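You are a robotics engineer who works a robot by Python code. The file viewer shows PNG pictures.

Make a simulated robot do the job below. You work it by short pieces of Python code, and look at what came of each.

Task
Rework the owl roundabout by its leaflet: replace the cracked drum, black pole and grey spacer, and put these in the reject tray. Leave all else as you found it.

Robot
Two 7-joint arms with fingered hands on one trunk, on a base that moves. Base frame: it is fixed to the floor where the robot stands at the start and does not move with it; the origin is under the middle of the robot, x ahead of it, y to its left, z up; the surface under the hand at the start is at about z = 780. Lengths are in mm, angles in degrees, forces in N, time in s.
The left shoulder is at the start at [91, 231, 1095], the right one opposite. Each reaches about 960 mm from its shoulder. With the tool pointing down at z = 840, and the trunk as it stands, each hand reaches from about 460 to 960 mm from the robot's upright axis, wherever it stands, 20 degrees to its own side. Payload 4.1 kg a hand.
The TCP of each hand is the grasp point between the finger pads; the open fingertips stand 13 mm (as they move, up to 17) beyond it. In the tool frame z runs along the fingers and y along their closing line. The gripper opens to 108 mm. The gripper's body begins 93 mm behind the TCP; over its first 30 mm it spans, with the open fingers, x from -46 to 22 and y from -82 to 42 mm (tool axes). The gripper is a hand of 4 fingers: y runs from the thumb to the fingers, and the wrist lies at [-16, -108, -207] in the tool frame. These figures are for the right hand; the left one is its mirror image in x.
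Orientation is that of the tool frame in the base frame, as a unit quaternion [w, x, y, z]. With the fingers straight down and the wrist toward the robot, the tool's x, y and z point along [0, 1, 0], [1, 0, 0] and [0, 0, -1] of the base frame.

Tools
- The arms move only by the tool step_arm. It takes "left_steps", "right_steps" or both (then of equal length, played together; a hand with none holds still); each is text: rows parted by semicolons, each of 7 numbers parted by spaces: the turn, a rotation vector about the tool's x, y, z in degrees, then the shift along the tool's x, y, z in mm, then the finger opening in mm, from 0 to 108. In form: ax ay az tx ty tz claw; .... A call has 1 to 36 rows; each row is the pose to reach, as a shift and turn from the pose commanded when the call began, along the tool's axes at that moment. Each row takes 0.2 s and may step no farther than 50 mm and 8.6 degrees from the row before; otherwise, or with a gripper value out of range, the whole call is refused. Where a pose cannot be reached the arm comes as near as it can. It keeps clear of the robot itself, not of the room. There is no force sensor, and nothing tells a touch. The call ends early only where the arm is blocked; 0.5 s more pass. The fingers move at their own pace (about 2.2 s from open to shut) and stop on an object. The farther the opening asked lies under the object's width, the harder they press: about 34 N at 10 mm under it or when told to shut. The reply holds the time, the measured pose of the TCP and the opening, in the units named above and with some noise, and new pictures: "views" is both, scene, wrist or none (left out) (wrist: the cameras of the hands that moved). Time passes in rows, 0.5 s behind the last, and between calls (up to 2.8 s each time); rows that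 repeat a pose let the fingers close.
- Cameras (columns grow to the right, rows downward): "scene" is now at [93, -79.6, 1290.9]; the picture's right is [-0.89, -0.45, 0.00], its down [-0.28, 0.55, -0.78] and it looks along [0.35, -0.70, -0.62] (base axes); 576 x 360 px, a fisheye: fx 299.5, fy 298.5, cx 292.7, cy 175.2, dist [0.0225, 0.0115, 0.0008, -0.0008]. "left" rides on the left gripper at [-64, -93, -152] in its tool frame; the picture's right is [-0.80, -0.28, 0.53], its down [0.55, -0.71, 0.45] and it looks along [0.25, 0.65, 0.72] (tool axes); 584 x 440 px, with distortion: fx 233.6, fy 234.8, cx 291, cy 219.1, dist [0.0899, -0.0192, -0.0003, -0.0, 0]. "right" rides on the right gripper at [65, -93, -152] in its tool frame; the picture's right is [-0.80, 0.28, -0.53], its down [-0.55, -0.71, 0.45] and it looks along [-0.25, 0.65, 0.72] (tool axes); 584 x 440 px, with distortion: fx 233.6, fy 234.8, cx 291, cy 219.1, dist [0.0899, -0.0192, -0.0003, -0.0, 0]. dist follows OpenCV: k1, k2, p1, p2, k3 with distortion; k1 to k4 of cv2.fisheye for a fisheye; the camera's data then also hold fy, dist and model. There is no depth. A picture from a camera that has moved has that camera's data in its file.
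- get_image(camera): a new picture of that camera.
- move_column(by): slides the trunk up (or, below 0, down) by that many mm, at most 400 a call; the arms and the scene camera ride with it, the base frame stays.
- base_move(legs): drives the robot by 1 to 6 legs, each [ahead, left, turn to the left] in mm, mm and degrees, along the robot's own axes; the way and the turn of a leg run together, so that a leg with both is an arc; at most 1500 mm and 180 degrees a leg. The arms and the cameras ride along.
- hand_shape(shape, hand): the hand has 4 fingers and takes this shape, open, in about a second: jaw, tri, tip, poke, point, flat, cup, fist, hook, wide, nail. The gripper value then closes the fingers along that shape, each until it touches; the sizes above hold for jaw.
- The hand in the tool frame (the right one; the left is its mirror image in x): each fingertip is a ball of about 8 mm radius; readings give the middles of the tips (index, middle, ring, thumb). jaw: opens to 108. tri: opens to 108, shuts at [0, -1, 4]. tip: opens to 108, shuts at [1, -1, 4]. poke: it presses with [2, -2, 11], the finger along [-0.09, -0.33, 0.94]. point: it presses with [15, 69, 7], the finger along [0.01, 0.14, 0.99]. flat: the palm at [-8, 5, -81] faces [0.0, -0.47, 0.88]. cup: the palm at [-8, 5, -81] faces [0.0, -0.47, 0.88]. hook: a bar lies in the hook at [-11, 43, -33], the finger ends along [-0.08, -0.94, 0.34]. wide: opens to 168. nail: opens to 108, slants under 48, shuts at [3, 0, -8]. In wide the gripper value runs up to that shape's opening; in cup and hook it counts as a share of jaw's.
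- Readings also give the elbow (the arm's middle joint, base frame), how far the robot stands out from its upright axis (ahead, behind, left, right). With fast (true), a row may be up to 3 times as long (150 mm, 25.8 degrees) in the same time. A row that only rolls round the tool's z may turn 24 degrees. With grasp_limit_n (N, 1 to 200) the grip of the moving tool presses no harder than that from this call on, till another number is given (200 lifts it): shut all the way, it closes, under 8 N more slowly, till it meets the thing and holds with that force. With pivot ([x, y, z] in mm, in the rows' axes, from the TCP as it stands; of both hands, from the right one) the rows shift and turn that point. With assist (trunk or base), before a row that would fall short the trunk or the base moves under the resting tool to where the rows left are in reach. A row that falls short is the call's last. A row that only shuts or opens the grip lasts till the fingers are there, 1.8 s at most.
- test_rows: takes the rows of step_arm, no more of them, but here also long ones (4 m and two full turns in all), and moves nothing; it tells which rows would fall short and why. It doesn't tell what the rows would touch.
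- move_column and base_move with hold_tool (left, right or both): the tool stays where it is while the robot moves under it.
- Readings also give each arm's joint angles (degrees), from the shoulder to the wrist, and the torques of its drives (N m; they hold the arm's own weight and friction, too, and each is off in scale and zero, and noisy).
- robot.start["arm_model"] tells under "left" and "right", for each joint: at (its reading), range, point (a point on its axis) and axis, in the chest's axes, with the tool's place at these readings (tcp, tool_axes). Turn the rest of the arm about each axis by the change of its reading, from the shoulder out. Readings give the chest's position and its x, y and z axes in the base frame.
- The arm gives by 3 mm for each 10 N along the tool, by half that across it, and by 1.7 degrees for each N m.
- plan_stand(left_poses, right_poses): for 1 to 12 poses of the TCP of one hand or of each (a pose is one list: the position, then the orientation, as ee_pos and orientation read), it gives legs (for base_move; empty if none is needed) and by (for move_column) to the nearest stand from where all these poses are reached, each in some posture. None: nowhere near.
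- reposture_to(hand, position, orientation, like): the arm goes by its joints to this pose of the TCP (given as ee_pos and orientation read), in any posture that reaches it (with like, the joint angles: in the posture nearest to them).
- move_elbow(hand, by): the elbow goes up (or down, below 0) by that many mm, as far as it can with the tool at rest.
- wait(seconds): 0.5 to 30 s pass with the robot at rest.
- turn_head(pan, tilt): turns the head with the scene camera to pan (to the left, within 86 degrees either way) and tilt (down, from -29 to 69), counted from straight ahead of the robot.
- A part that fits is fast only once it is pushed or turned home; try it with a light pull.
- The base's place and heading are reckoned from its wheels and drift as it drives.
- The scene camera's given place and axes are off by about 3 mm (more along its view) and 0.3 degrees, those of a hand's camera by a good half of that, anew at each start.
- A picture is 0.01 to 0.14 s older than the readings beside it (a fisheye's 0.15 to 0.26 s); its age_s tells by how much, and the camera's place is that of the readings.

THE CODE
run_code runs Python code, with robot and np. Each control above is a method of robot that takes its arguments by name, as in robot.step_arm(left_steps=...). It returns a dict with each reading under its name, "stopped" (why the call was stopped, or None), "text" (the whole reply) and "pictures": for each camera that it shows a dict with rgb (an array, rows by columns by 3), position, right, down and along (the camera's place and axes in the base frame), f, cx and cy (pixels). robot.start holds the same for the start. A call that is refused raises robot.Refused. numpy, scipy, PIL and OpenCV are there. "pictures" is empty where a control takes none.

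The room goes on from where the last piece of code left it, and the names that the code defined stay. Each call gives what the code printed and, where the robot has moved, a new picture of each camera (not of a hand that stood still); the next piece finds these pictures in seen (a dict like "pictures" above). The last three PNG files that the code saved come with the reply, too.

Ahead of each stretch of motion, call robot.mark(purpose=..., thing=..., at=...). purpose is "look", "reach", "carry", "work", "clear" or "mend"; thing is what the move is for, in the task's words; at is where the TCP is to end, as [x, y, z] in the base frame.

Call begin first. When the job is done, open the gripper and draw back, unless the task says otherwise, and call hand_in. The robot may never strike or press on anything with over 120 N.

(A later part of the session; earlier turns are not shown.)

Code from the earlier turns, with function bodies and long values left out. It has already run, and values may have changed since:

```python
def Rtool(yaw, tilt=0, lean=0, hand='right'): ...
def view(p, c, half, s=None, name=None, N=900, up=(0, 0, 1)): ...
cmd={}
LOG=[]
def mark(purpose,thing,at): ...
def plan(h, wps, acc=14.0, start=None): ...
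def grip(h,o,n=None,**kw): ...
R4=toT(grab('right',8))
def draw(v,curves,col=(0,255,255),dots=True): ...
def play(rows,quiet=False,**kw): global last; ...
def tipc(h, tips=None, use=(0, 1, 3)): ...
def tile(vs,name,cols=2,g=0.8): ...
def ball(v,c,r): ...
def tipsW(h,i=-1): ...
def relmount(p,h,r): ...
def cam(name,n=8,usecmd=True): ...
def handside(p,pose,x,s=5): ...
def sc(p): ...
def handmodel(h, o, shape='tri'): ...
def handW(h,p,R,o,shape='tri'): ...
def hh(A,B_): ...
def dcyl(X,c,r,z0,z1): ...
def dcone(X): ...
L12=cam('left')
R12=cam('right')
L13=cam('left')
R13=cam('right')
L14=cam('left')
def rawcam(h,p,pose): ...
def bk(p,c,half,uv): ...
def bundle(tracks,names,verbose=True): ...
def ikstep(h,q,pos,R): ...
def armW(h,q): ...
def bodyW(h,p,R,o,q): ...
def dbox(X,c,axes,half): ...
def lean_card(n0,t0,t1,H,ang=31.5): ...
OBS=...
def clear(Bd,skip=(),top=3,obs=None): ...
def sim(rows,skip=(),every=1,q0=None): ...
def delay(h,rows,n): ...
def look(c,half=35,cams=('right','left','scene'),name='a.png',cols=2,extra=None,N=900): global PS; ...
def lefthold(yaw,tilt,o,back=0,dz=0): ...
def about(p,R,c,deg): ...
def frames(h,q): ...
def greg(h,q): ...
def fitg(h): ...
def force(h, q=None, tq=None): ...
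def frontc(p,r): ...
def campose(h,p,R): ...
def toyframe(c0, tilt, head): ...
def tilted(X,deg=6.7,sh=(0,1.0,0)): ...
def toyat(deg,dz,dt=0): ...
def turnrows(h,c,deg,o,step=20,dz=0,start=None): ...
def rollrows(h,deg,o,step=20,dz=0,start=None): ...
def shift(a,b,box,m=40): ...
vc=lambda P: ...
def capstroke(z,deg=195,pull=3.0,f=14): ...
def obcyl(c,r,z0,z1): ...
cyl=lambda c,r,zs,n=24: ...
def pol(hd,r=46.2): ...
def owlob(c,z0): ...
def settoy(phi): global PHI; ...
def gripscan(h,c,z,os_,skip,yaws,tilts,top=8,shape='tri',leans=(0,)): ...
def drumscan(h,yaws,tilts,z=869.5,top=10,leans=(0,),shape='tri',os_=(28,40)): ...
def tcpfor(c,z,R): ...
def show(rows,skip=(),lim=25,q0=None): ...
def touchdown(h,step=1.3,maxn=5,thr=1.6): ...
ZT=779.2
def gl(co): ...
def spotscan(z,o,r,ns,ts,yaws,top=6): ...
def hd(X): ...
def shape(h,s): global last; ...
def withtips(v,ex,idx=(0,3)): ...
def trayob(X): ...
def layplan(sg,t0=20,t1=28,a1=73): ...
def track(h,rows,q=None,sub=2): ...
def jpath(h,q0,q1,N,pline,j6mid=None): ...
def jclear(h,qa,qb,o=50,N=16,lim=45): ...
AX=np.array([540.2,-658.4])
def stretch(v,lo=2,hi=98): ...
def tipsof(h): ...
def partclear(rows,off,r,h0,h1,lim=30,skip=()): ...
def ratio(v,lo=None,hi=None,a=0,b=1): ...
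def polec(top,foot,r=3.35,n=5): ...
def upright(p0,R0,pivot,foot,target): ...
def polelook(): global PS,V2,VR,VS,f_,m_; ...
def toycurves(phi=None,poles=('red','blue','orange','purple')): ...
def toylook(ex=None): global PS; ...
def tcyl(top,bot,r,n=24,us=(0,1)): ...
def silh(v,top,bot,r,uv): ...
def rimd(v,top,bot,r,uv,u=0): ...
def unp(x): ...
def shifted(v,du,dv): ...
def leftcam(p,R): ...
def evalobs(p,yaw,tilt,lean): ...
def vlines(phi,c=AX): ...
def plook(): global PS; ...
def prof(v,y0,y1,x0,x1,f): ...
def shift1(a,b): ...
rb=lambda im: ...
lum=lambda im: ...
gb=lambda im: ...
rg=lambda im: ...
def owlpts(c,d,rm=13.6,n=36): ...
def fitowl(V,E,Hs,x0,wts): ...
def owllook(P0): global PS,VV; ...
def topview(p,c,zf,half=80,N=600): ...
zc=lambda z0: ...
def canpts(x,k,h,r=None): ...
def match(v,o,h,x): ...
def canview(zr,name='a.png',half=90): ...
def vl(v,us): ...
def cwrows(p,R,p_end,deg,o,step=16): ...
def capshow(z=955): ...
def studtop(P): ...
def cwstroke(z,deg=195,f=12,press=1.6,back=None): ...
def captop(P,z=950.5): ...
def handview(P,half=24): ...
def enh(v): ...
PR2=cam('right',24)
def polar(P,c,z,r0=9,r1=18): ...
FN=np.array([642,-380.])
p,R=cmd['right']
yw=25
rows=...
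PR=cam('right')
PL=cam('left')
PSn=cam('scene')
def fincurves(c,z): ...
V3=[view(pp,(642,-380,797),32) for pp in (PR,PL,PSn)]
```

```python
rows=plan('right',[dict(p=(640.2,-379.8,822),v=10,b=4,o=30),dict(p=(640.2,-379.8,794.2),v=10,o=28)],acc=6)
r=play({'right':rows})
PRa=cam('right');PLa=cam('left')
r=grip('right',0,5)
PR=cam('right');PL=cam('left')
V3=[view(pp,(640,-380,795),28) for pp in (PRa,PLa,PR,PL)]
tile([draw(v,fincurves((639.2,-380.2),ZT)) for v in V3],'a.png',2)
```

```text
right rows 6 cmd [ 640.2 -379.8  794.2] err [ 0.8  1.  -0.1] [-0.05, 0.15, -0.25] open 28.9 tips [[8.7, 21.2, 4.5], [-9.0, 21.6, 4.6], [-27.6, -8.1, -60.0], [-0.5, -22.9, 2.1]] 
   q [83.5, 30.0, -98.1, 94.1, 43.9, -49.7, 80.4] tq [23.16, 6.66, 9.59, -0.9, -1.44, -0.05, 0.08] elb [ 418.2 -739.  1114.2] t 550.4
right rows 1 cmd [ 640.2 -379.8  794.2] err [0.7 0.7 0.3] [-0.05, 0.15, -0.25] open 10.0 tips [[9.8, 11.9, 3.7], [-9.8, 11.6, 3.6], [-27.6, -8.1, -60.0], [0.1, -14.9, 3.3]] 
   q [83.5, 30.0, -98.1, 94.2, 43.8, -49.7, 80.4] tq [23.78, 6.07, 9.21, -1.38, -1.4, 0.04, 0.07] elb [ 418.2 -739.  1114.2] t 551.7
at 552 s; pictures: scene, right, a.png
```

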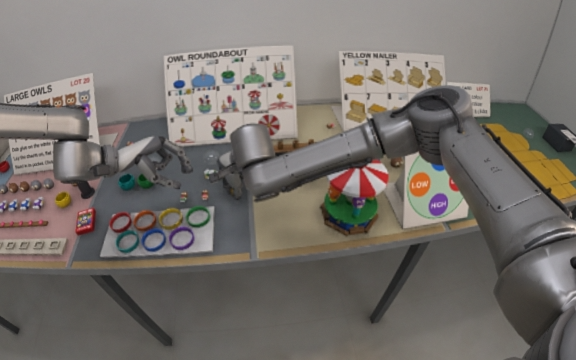

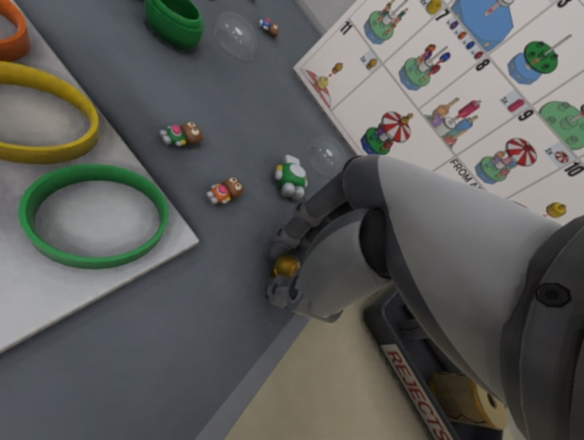

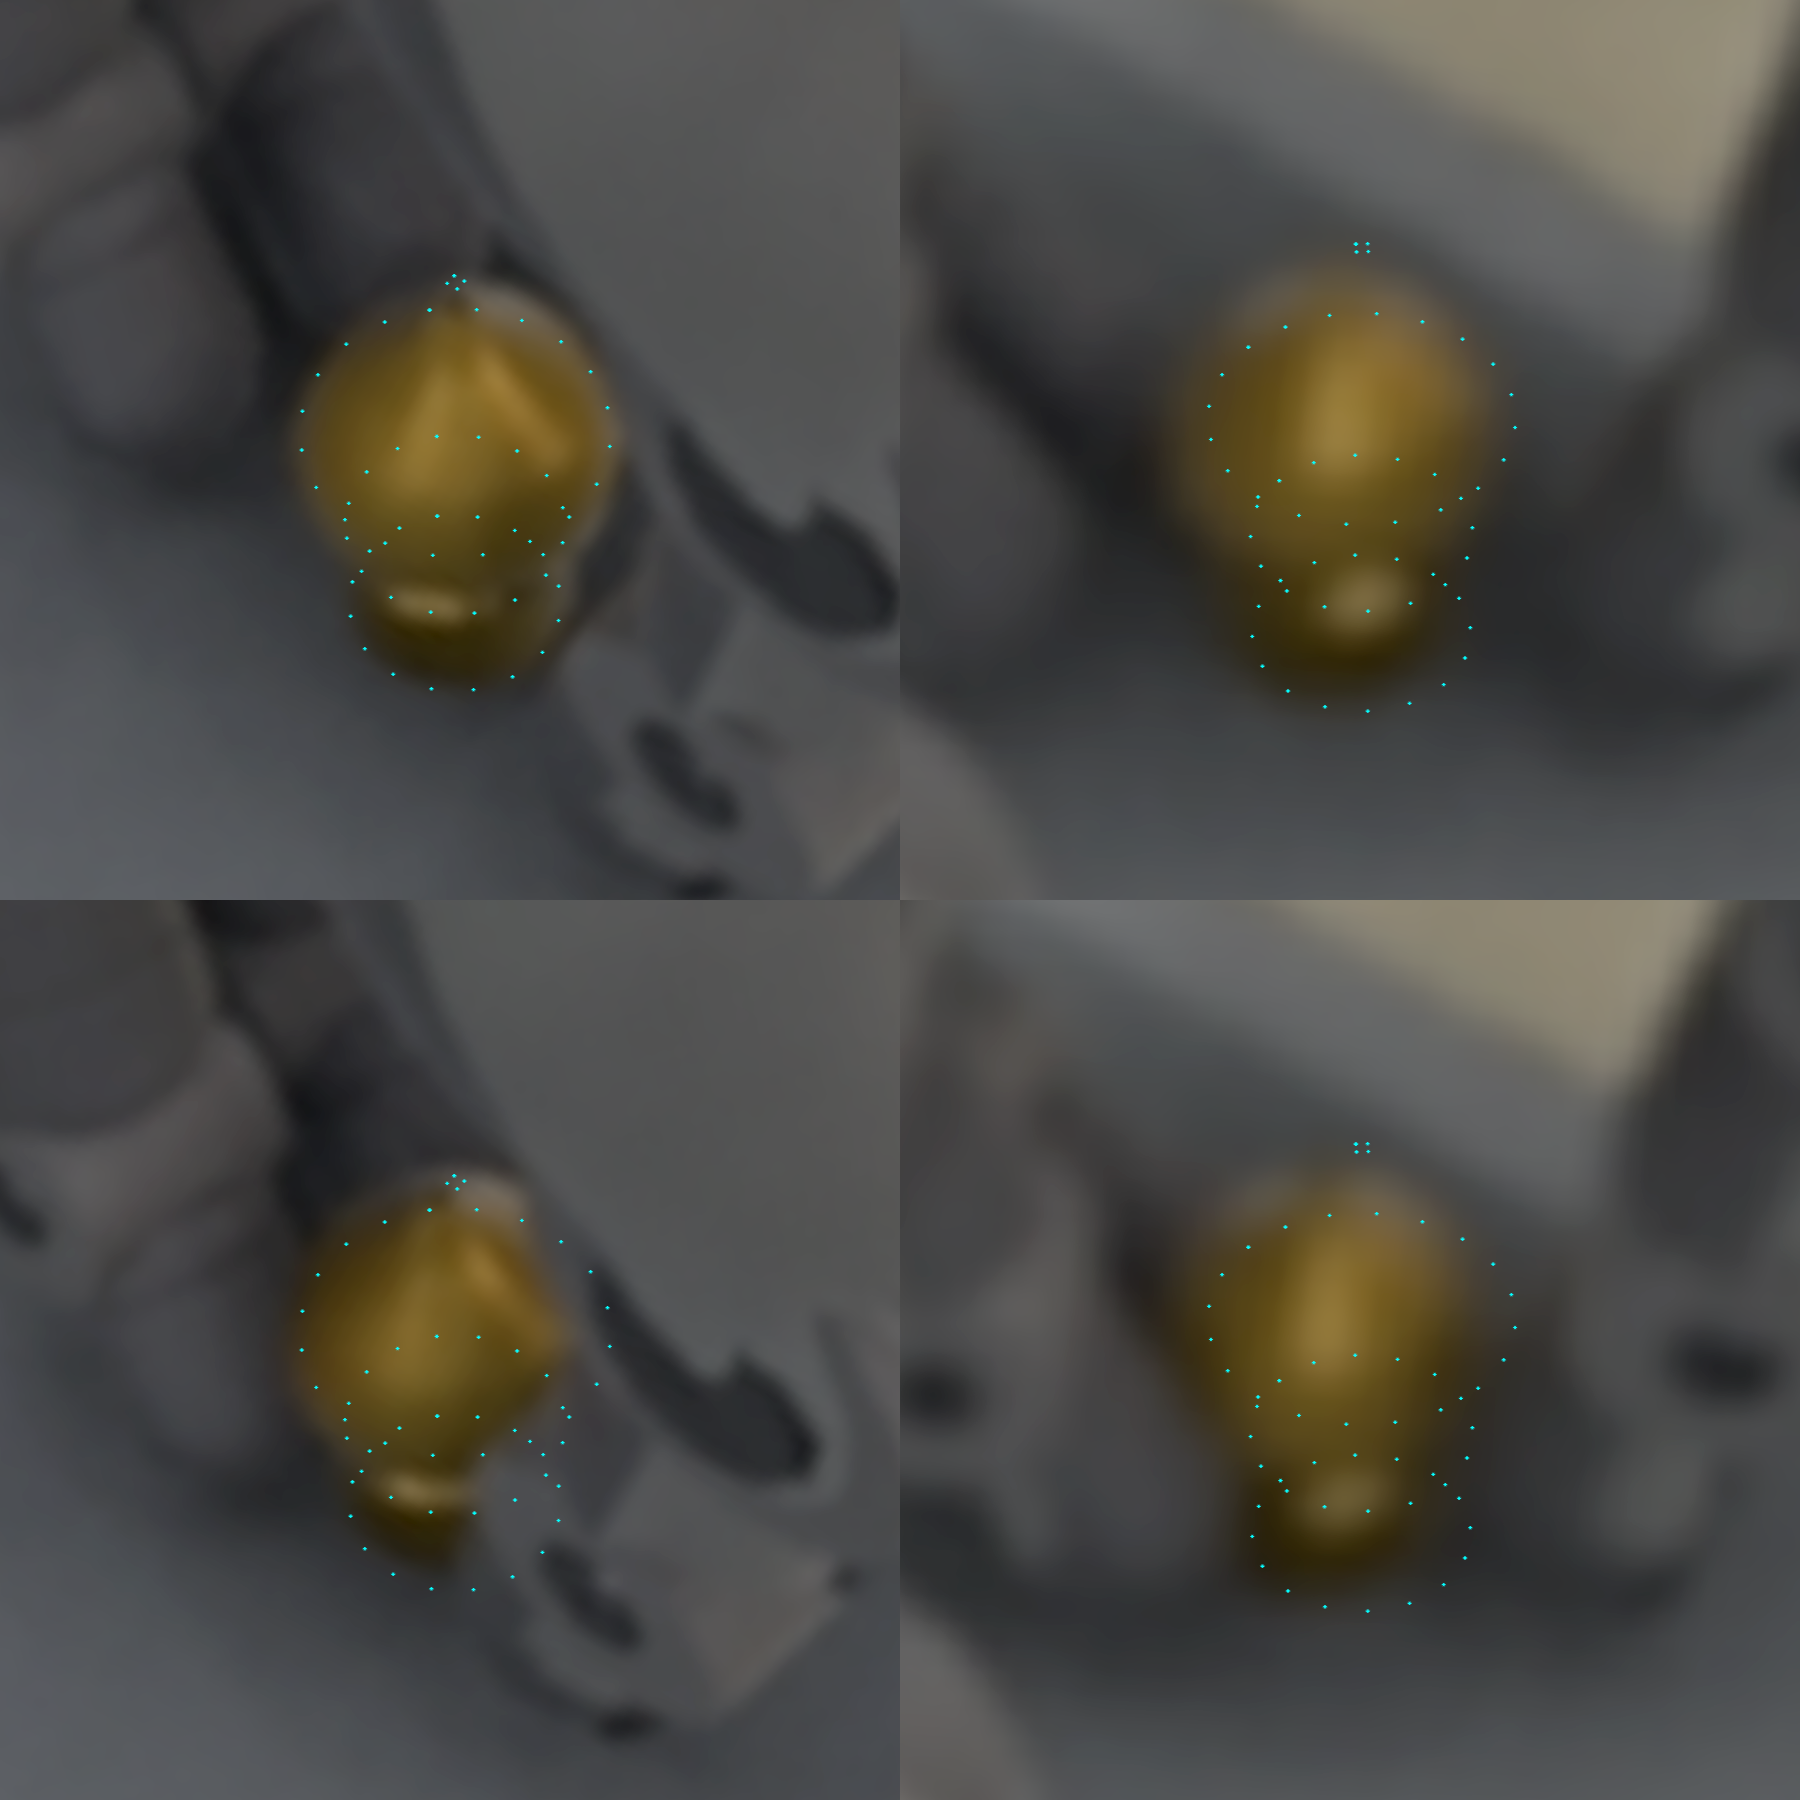

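```python
OBS.pop('finial',None)
p,R=cmd['right']
rows=plan('right',[dict(p=p+[0,0,14],v=6,b=5),dict(p=(636,-400,920),v=30,b=40),dict(p=(590,-530,1012),R=Rtool(15),v=42,b=45),dict(p=(540.6,-657.3,1012),R=Rtool(10),v=35,b=8),dict(p=(540.6,-657.3,994),v=8)],acc=9)
print(len(rows)); show({'right':rows},lim=25)
mark('carry','gold finial',(540.6,-657.3,979))
r=play({'right':rows})
PR=cam('right',16);PL=cam('left',16);PSn=cam('scene',16)
c=np.array([AX[0],AX[1],982.])
VV=[view(pp,c,30) for pp in (PR,PL,PSn)]
tile([vl(v,[450]) for v in VV],'a.png',3,g=1)
tile([vl(v,[450]) for v in VV[:2]],'b.png',2,g=1)
```

```text
20
rows 20 arm-arm (68.5, 'indextip', 'palm', 1)
  right [('table', 6.9, 'thumbtip', 0), ('axle', 20.5, 'thumbtip', 19)] q [ 96.7  79.4 -93.6 133.9  61.7 -59.   76.6] elb [ 249.8 -975.1 1254. ]
right rows 20 cmd [ 540.6 -657.3  994. ] err [1.2 0.2 0.5] [-0.1, 0.06, 0.22] open 10.0 tips [[8.8, 11.4, 4.6], [-10.6, 11.6, 4.8], [-27.1, -5.0, -68.7], [0.2, -12.7, 3.0]] 
   q [95.8, 79.0, -94.1, 134.0, 60.1, -59.0, 77.1] tq [15.96, 3.47, 8.77, -2.86, -1.61, 0.14, 0.03] elb [ 247.2 -975.4 1261. ] t 557.0
at 557 s; pictures: scene, right, a.png, b.png
```

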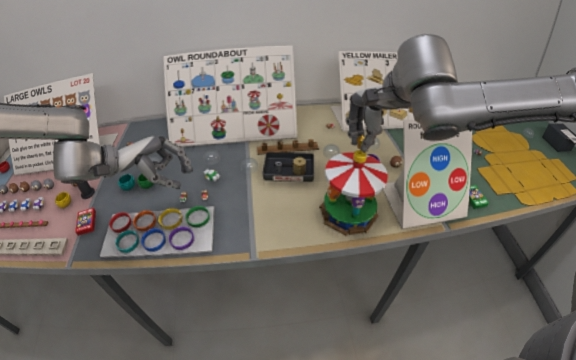

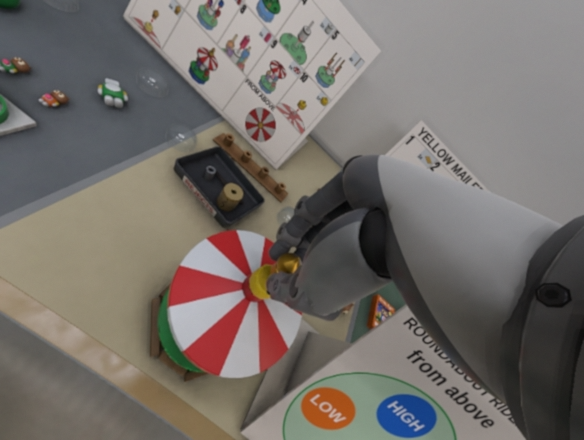

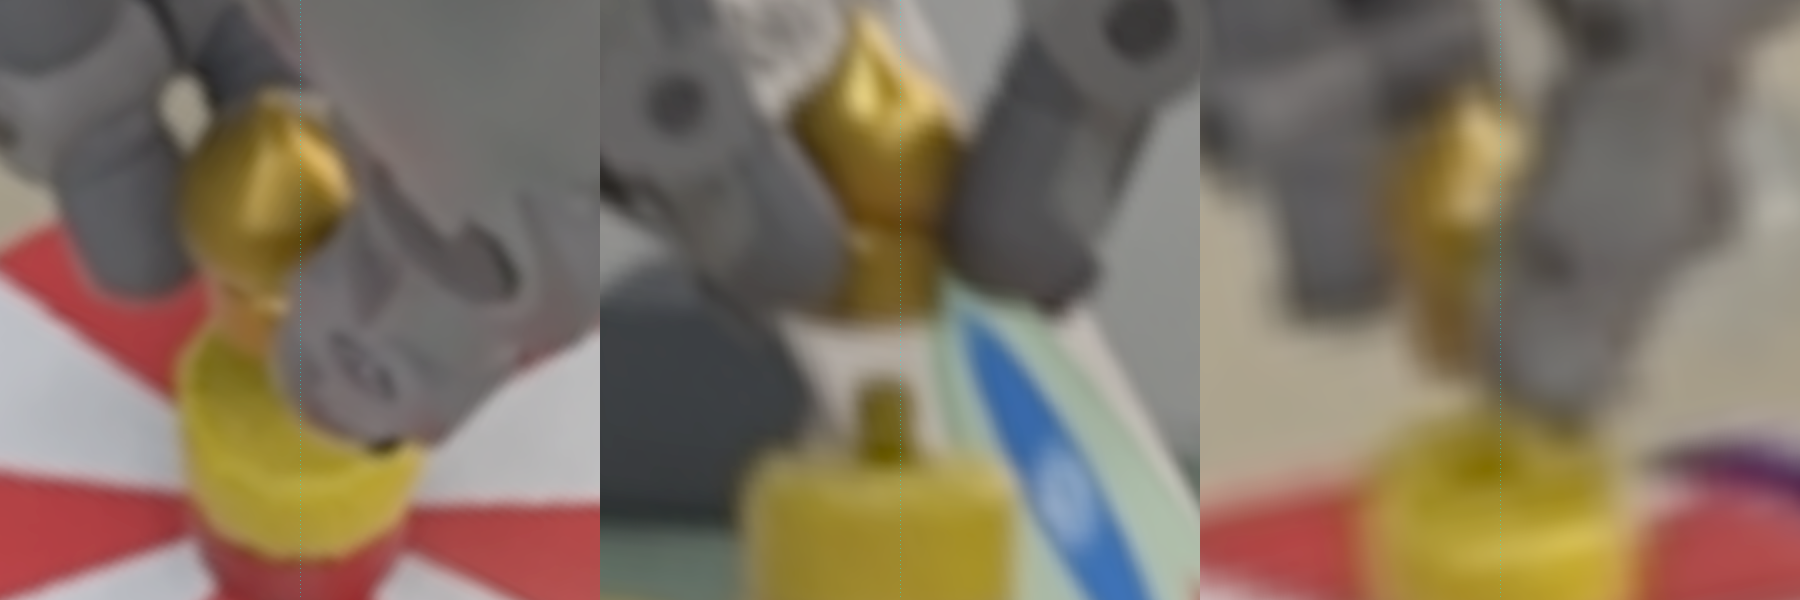

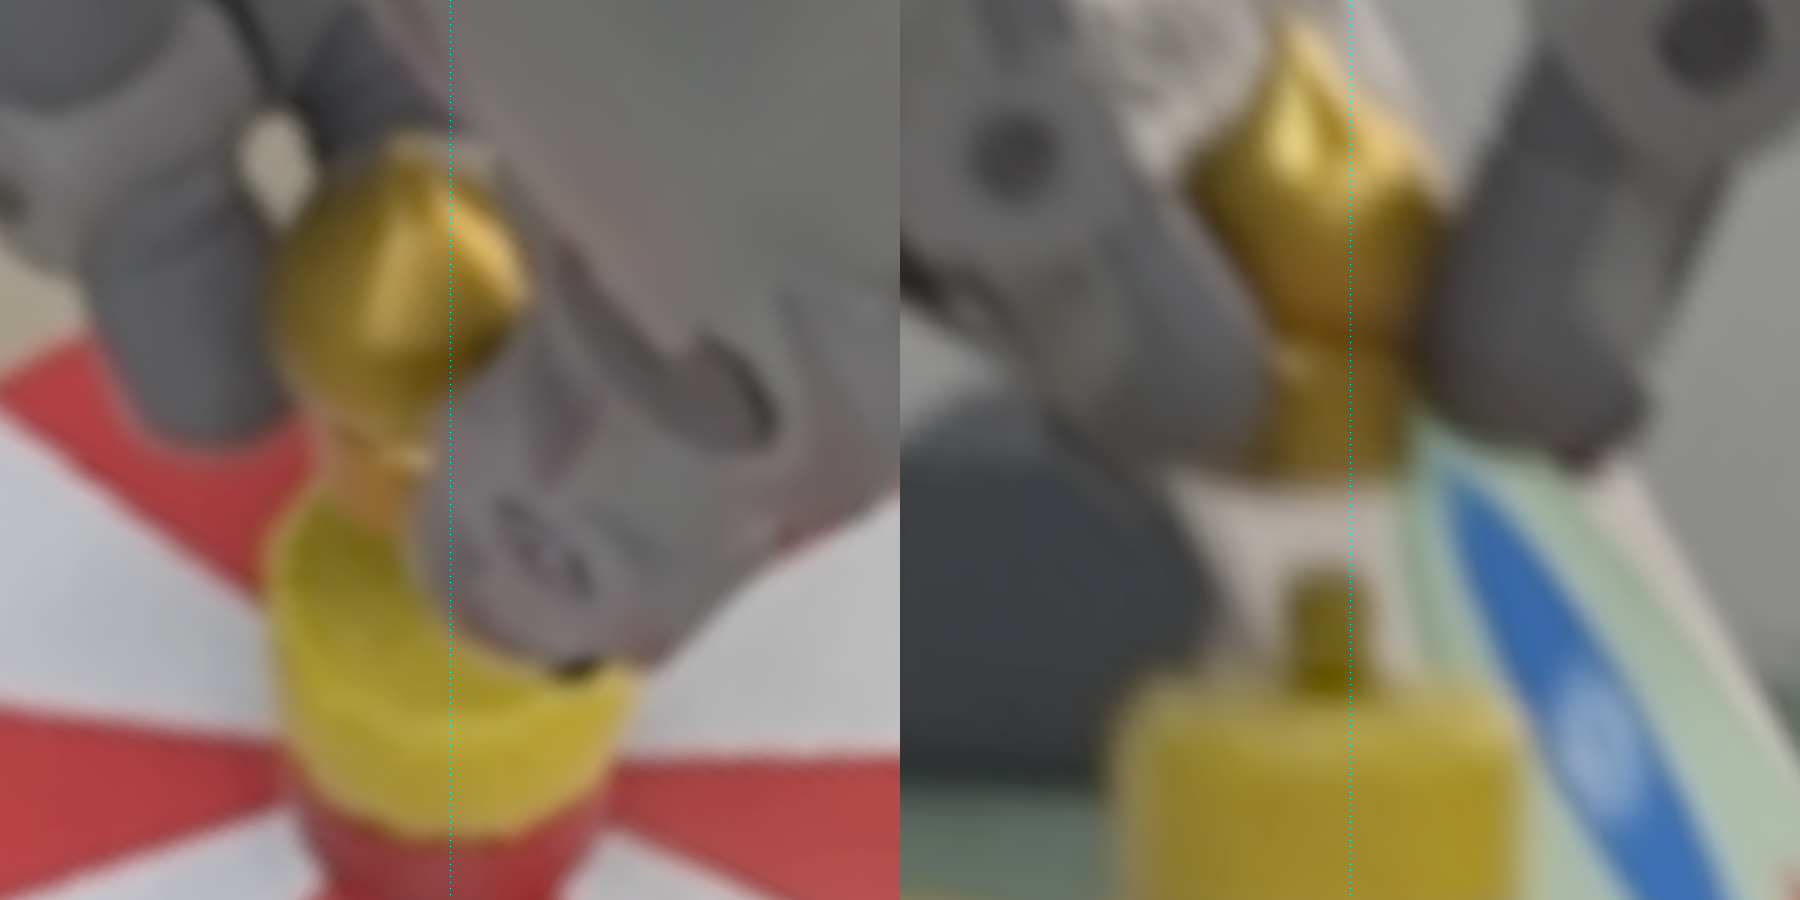

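```python
p,R=cmd['right']
foot=np.array([540.5,-655.6,981.]); top=foot+np.array([np.sin(np.radians(3.5)),0,np.cos(np.radians(3.5))])*33
pn,Rn=upright(p,R,top,foot,foot+[-.2,-2.2,-5]); print(pn)
rows=plan('right',[dict(p=pn,R=Rn,v=5)],acc=3)
r=play({'right':rows})
PR=cam('right',16);PL=cam('left',16);PSn=cam('scene',16)
VV=[view(pp,c,30) for pp in (PR,PL,PSn)]
tile([vl(v,[450]) for v in VV],'a.png',3,g=1)
tile([vl(v,[450]) for v in VV[:2]],'b.png',2,g=1)
```

```text
[ 539.6 -659.5  989. ]
right rows 6 cmd [ 539.6 -659.5  989. ] err [ 2.2  0.8 -0.4] [-0.18, 0.16, 0.13] open 10.4 tips [[8.8, 11.4, 4.6], [-10.6, 11.6, 4.8], [-27.1, -5.0, -68.7], [0.2, -12.7, 3.0]] 
   q [93.2, 80.1, -94.0, 135.9, 52.7, -58.5, 80.4] tq [15.65, 3.53, 8.51, -2.33, -1.51, 0.03, 0.06] elb [ 244.9 -983.9 1250.6] t 558.7
at 559 s; pictures: scene, right, a.png, b.png
```

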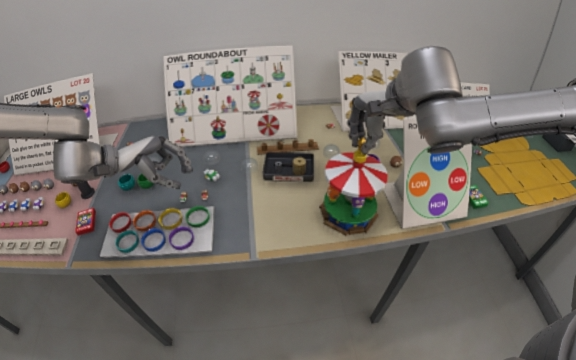

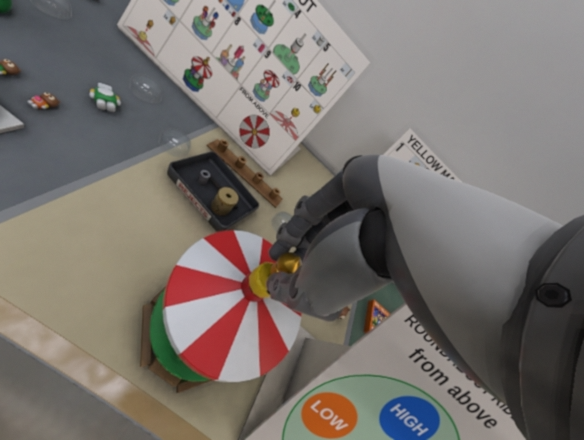

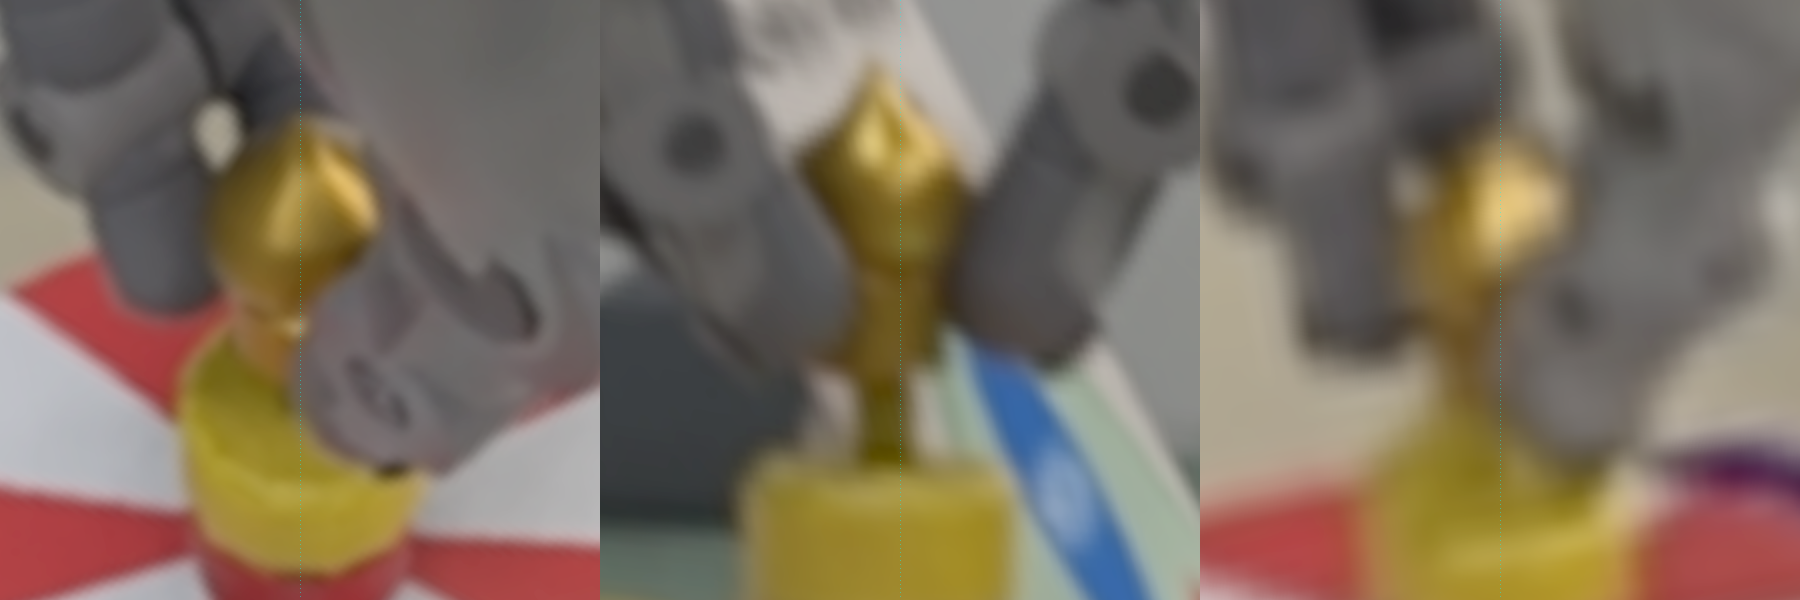

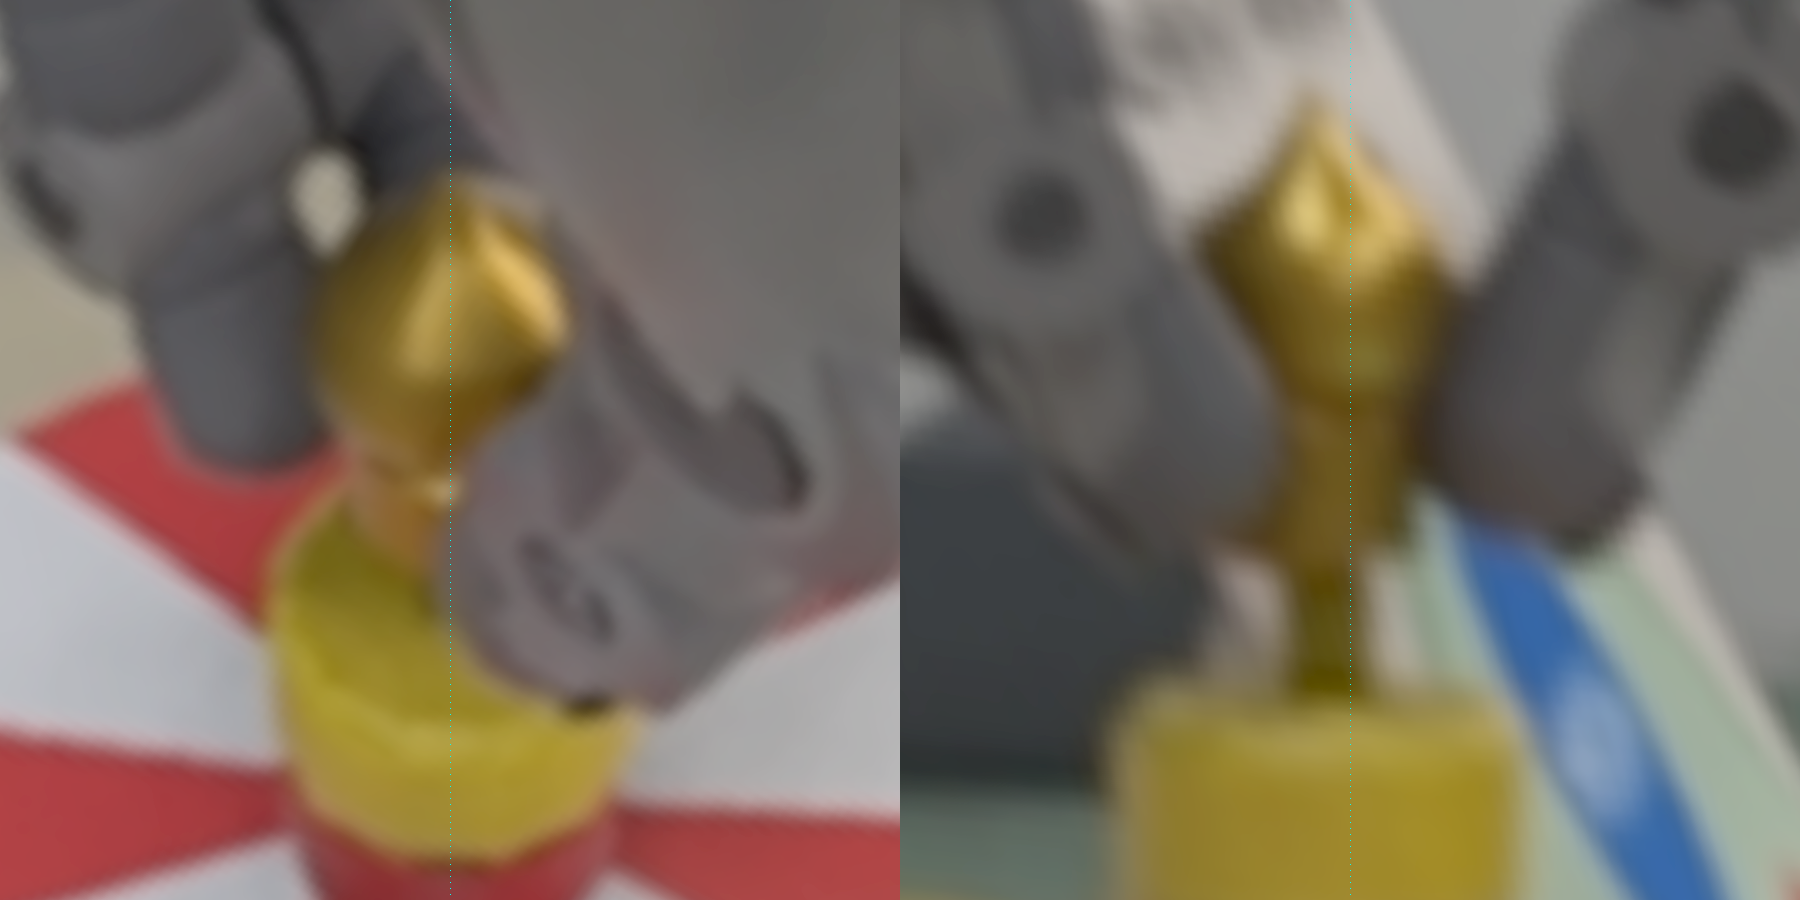

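```python
p,R=cmd['right']; f0=force('right')
rows=plan('right',[dict(p=p+[-.6,.2,-.5],v=1.2,b=.3),dict(p=p+[-.6,.2,-7],v=1.5)],acc=2)
r=play({'right':rows}); print(f0,force('right'))
PR=cam('right',16);PL=cam('left',16);PSn=cam('scene',16)
VV=[view(pp,c,30) for pp in (PR,PL,PSn)]
tile([vl(v,[450]) for v in VV[:2]],'b.png',2,g=1)
```

```text
right rows 6 cmd [ 539.  -659.3  982. ] err [0.6 0.6 0.3] [-0.18, 0.16, 0.13] open 8.7 tips [[8.8, 11.4, 4.6], [-9.8, 10.6, 3.6], [-27.1, -5.0, -68.7], [0.2, -12.7, 3.0]] 
   q [92.3, 79.9, -94.2, 136.1, 51.4, -58.5, 81.0] tq [15.64, 3.81, 8.58, -2.5, -1.59, 0.07, 0.04] elb [ 243.1 -983.5 1247.8] t 560.4
([-0.2, -0.0, 0.4], [1.0, 0.3, 0.9]) ([-1.0, -0.2, 0.6], [1.0, 0.3, 0.9])
at 560 s; pictures: scene, right, b.png
```

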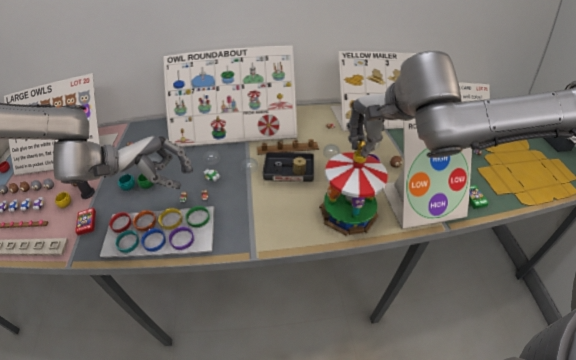

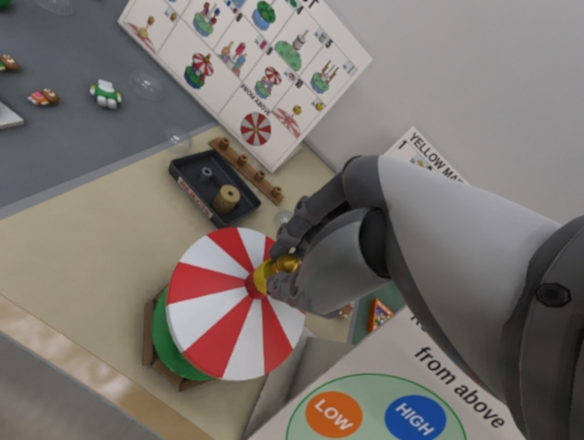

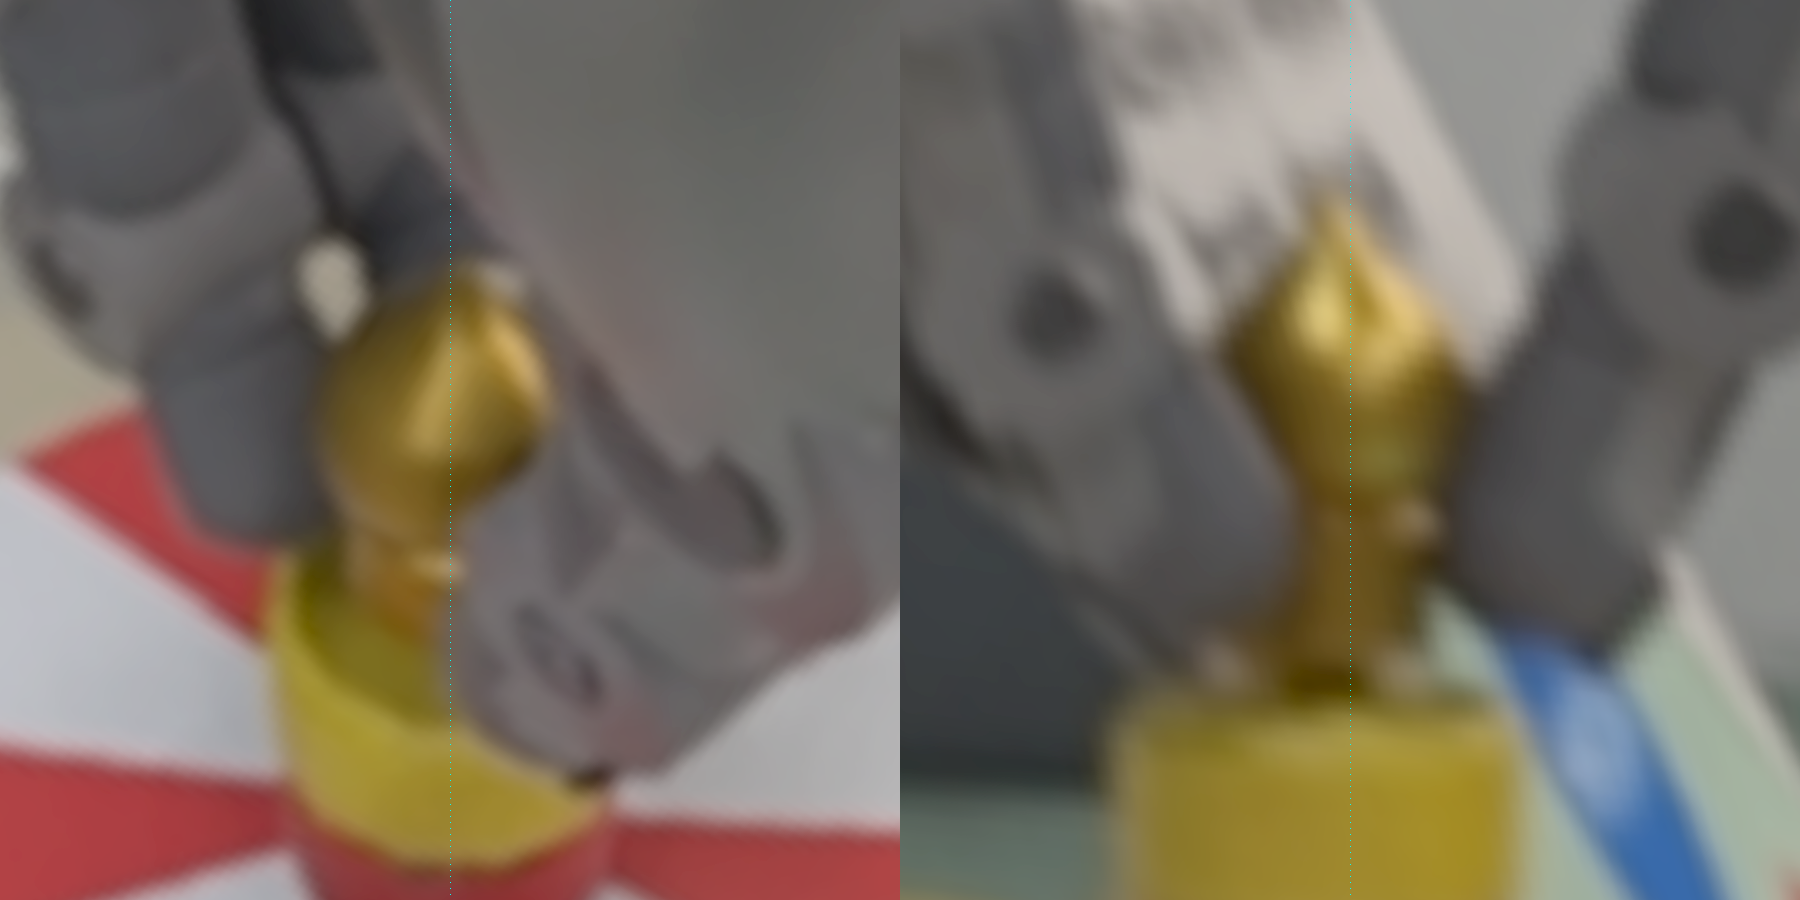

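```python
p,R=cmd['right']
mark('work','gold finial: press it home',p+[0,0,-7])
rows=[(p,R,0)]+plan('right',[dict(p=p+[.3,0,-6.5],v=1.5)],acc=2)
r=play({'right':rows},grasp_limit_n=12); print(force('right'))
PR=cam('right',16);PL=cam('left',16);PSn=cam('scene',16)
VV=[view(pp,c,30) for pp in (PR,PL,PSn)]
tile([vl(v,[450]) for v in VV[:2]],'b.png',2,g=1)
```

```text
right rows 7 cmd [ 539.3 -659.3  975.5] err [0.2 0.4 2.6] [-0.06, -0.06, 0.22] open 9.1 tips [[10.7, 9.4, 4.2], [-10.4, 9.9, 2.7], [-26.5, -6.0, -70.8], [1.3, -11.4, 2.0]] 
   q [92.7, 79.8, -95.6, 136.1, 50.2, -57.8, 81.8] tq [13.58, 3.51, 6.89, -2.42, -1.1, -0.38, -0.04] elb [ 243.1 -983.5 1247.8] t 562.3
([-1.1, 1.1, 4.1], [1.0, 0.4, 0.9])
at 562 s; pictures: scene, right, b.png
```

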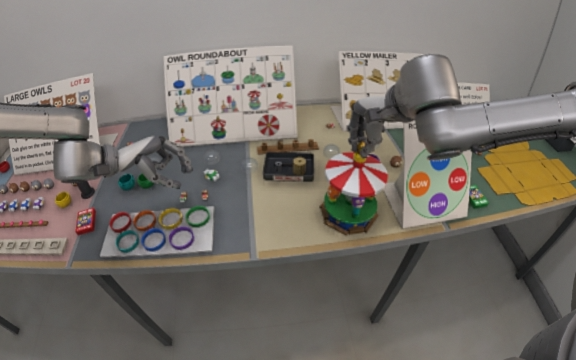

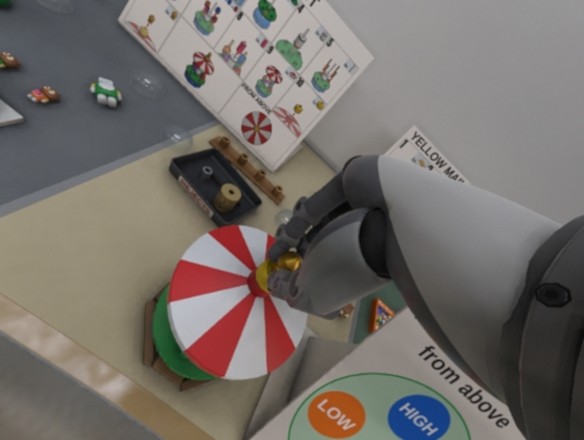

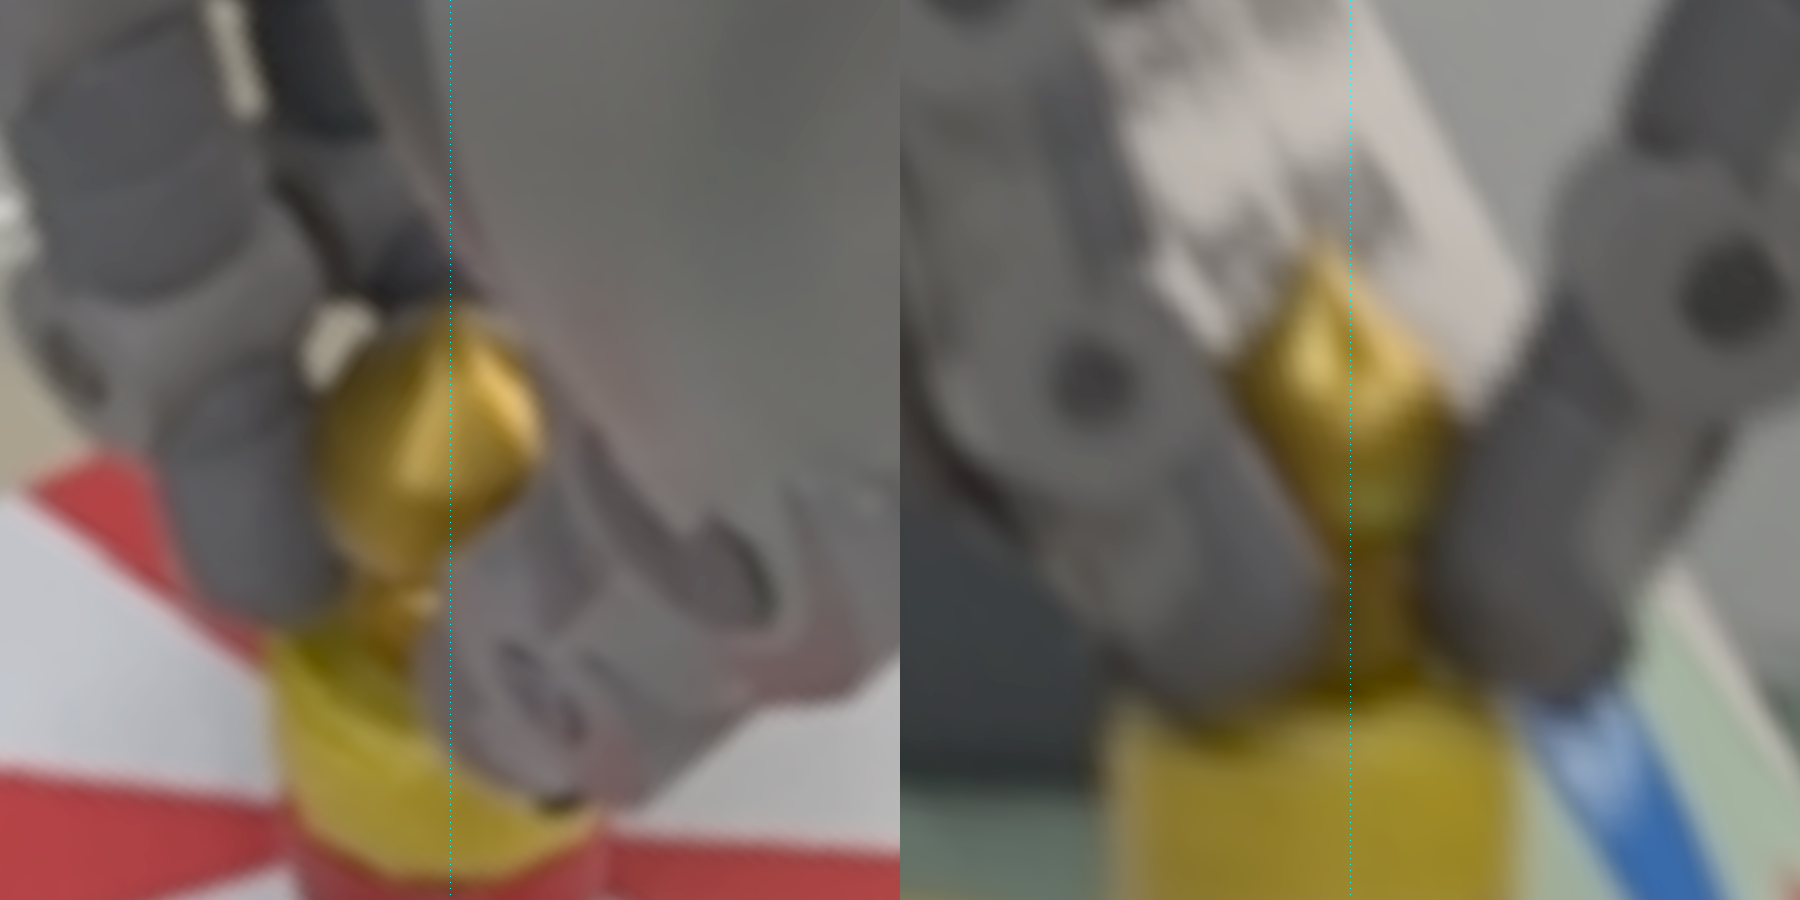

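```python
PLp=PL
p,R=cmd['right']
mark('work','gold finial: try it with a light pull',p+[0,0,6])
r=play({'right':plan('right',[dict(p=p+[0,0,6.2],v=1.8)],acc=2)}); print(force('right'))
PR=cam('right',16);PL=cam('left',16);PSn=cam('scene',16)
tile([vl(view(pp,c,30),[450]) for pp in (PLp,PL)],'b.png',2,g=1)
tile([view(pp,(AX[0],AX[1],890),120) for pp in (PLp,PL)],'a.png',2)
```

```text
right rows 5 cmd [ 539.3 -659.3  981.7] err [ 0.3 -0.1 -2.3] [0.01, 0.03, 0.14] open 8.6 tips [[10.7, 9.4, 4.2], [-9.1, 11.0, 4.4], [-26.5, -6.0, -70.8], [0.9, -11.7, 1.9]] 
   q [93.0, 80.0, -95.5, 136.2, 50.9, -57.9, 81.4] tq [17.95, 4.46, 10.65, -2.96, -2.29, 0.25, 0.14] elb [ 242.7 -978.7 1247. ] t 563.8
([-1.5, -0.5, -4.1], [1.0, 0.4, 0.9])
at 564 s; pictures: scene, b.png, a.png
```

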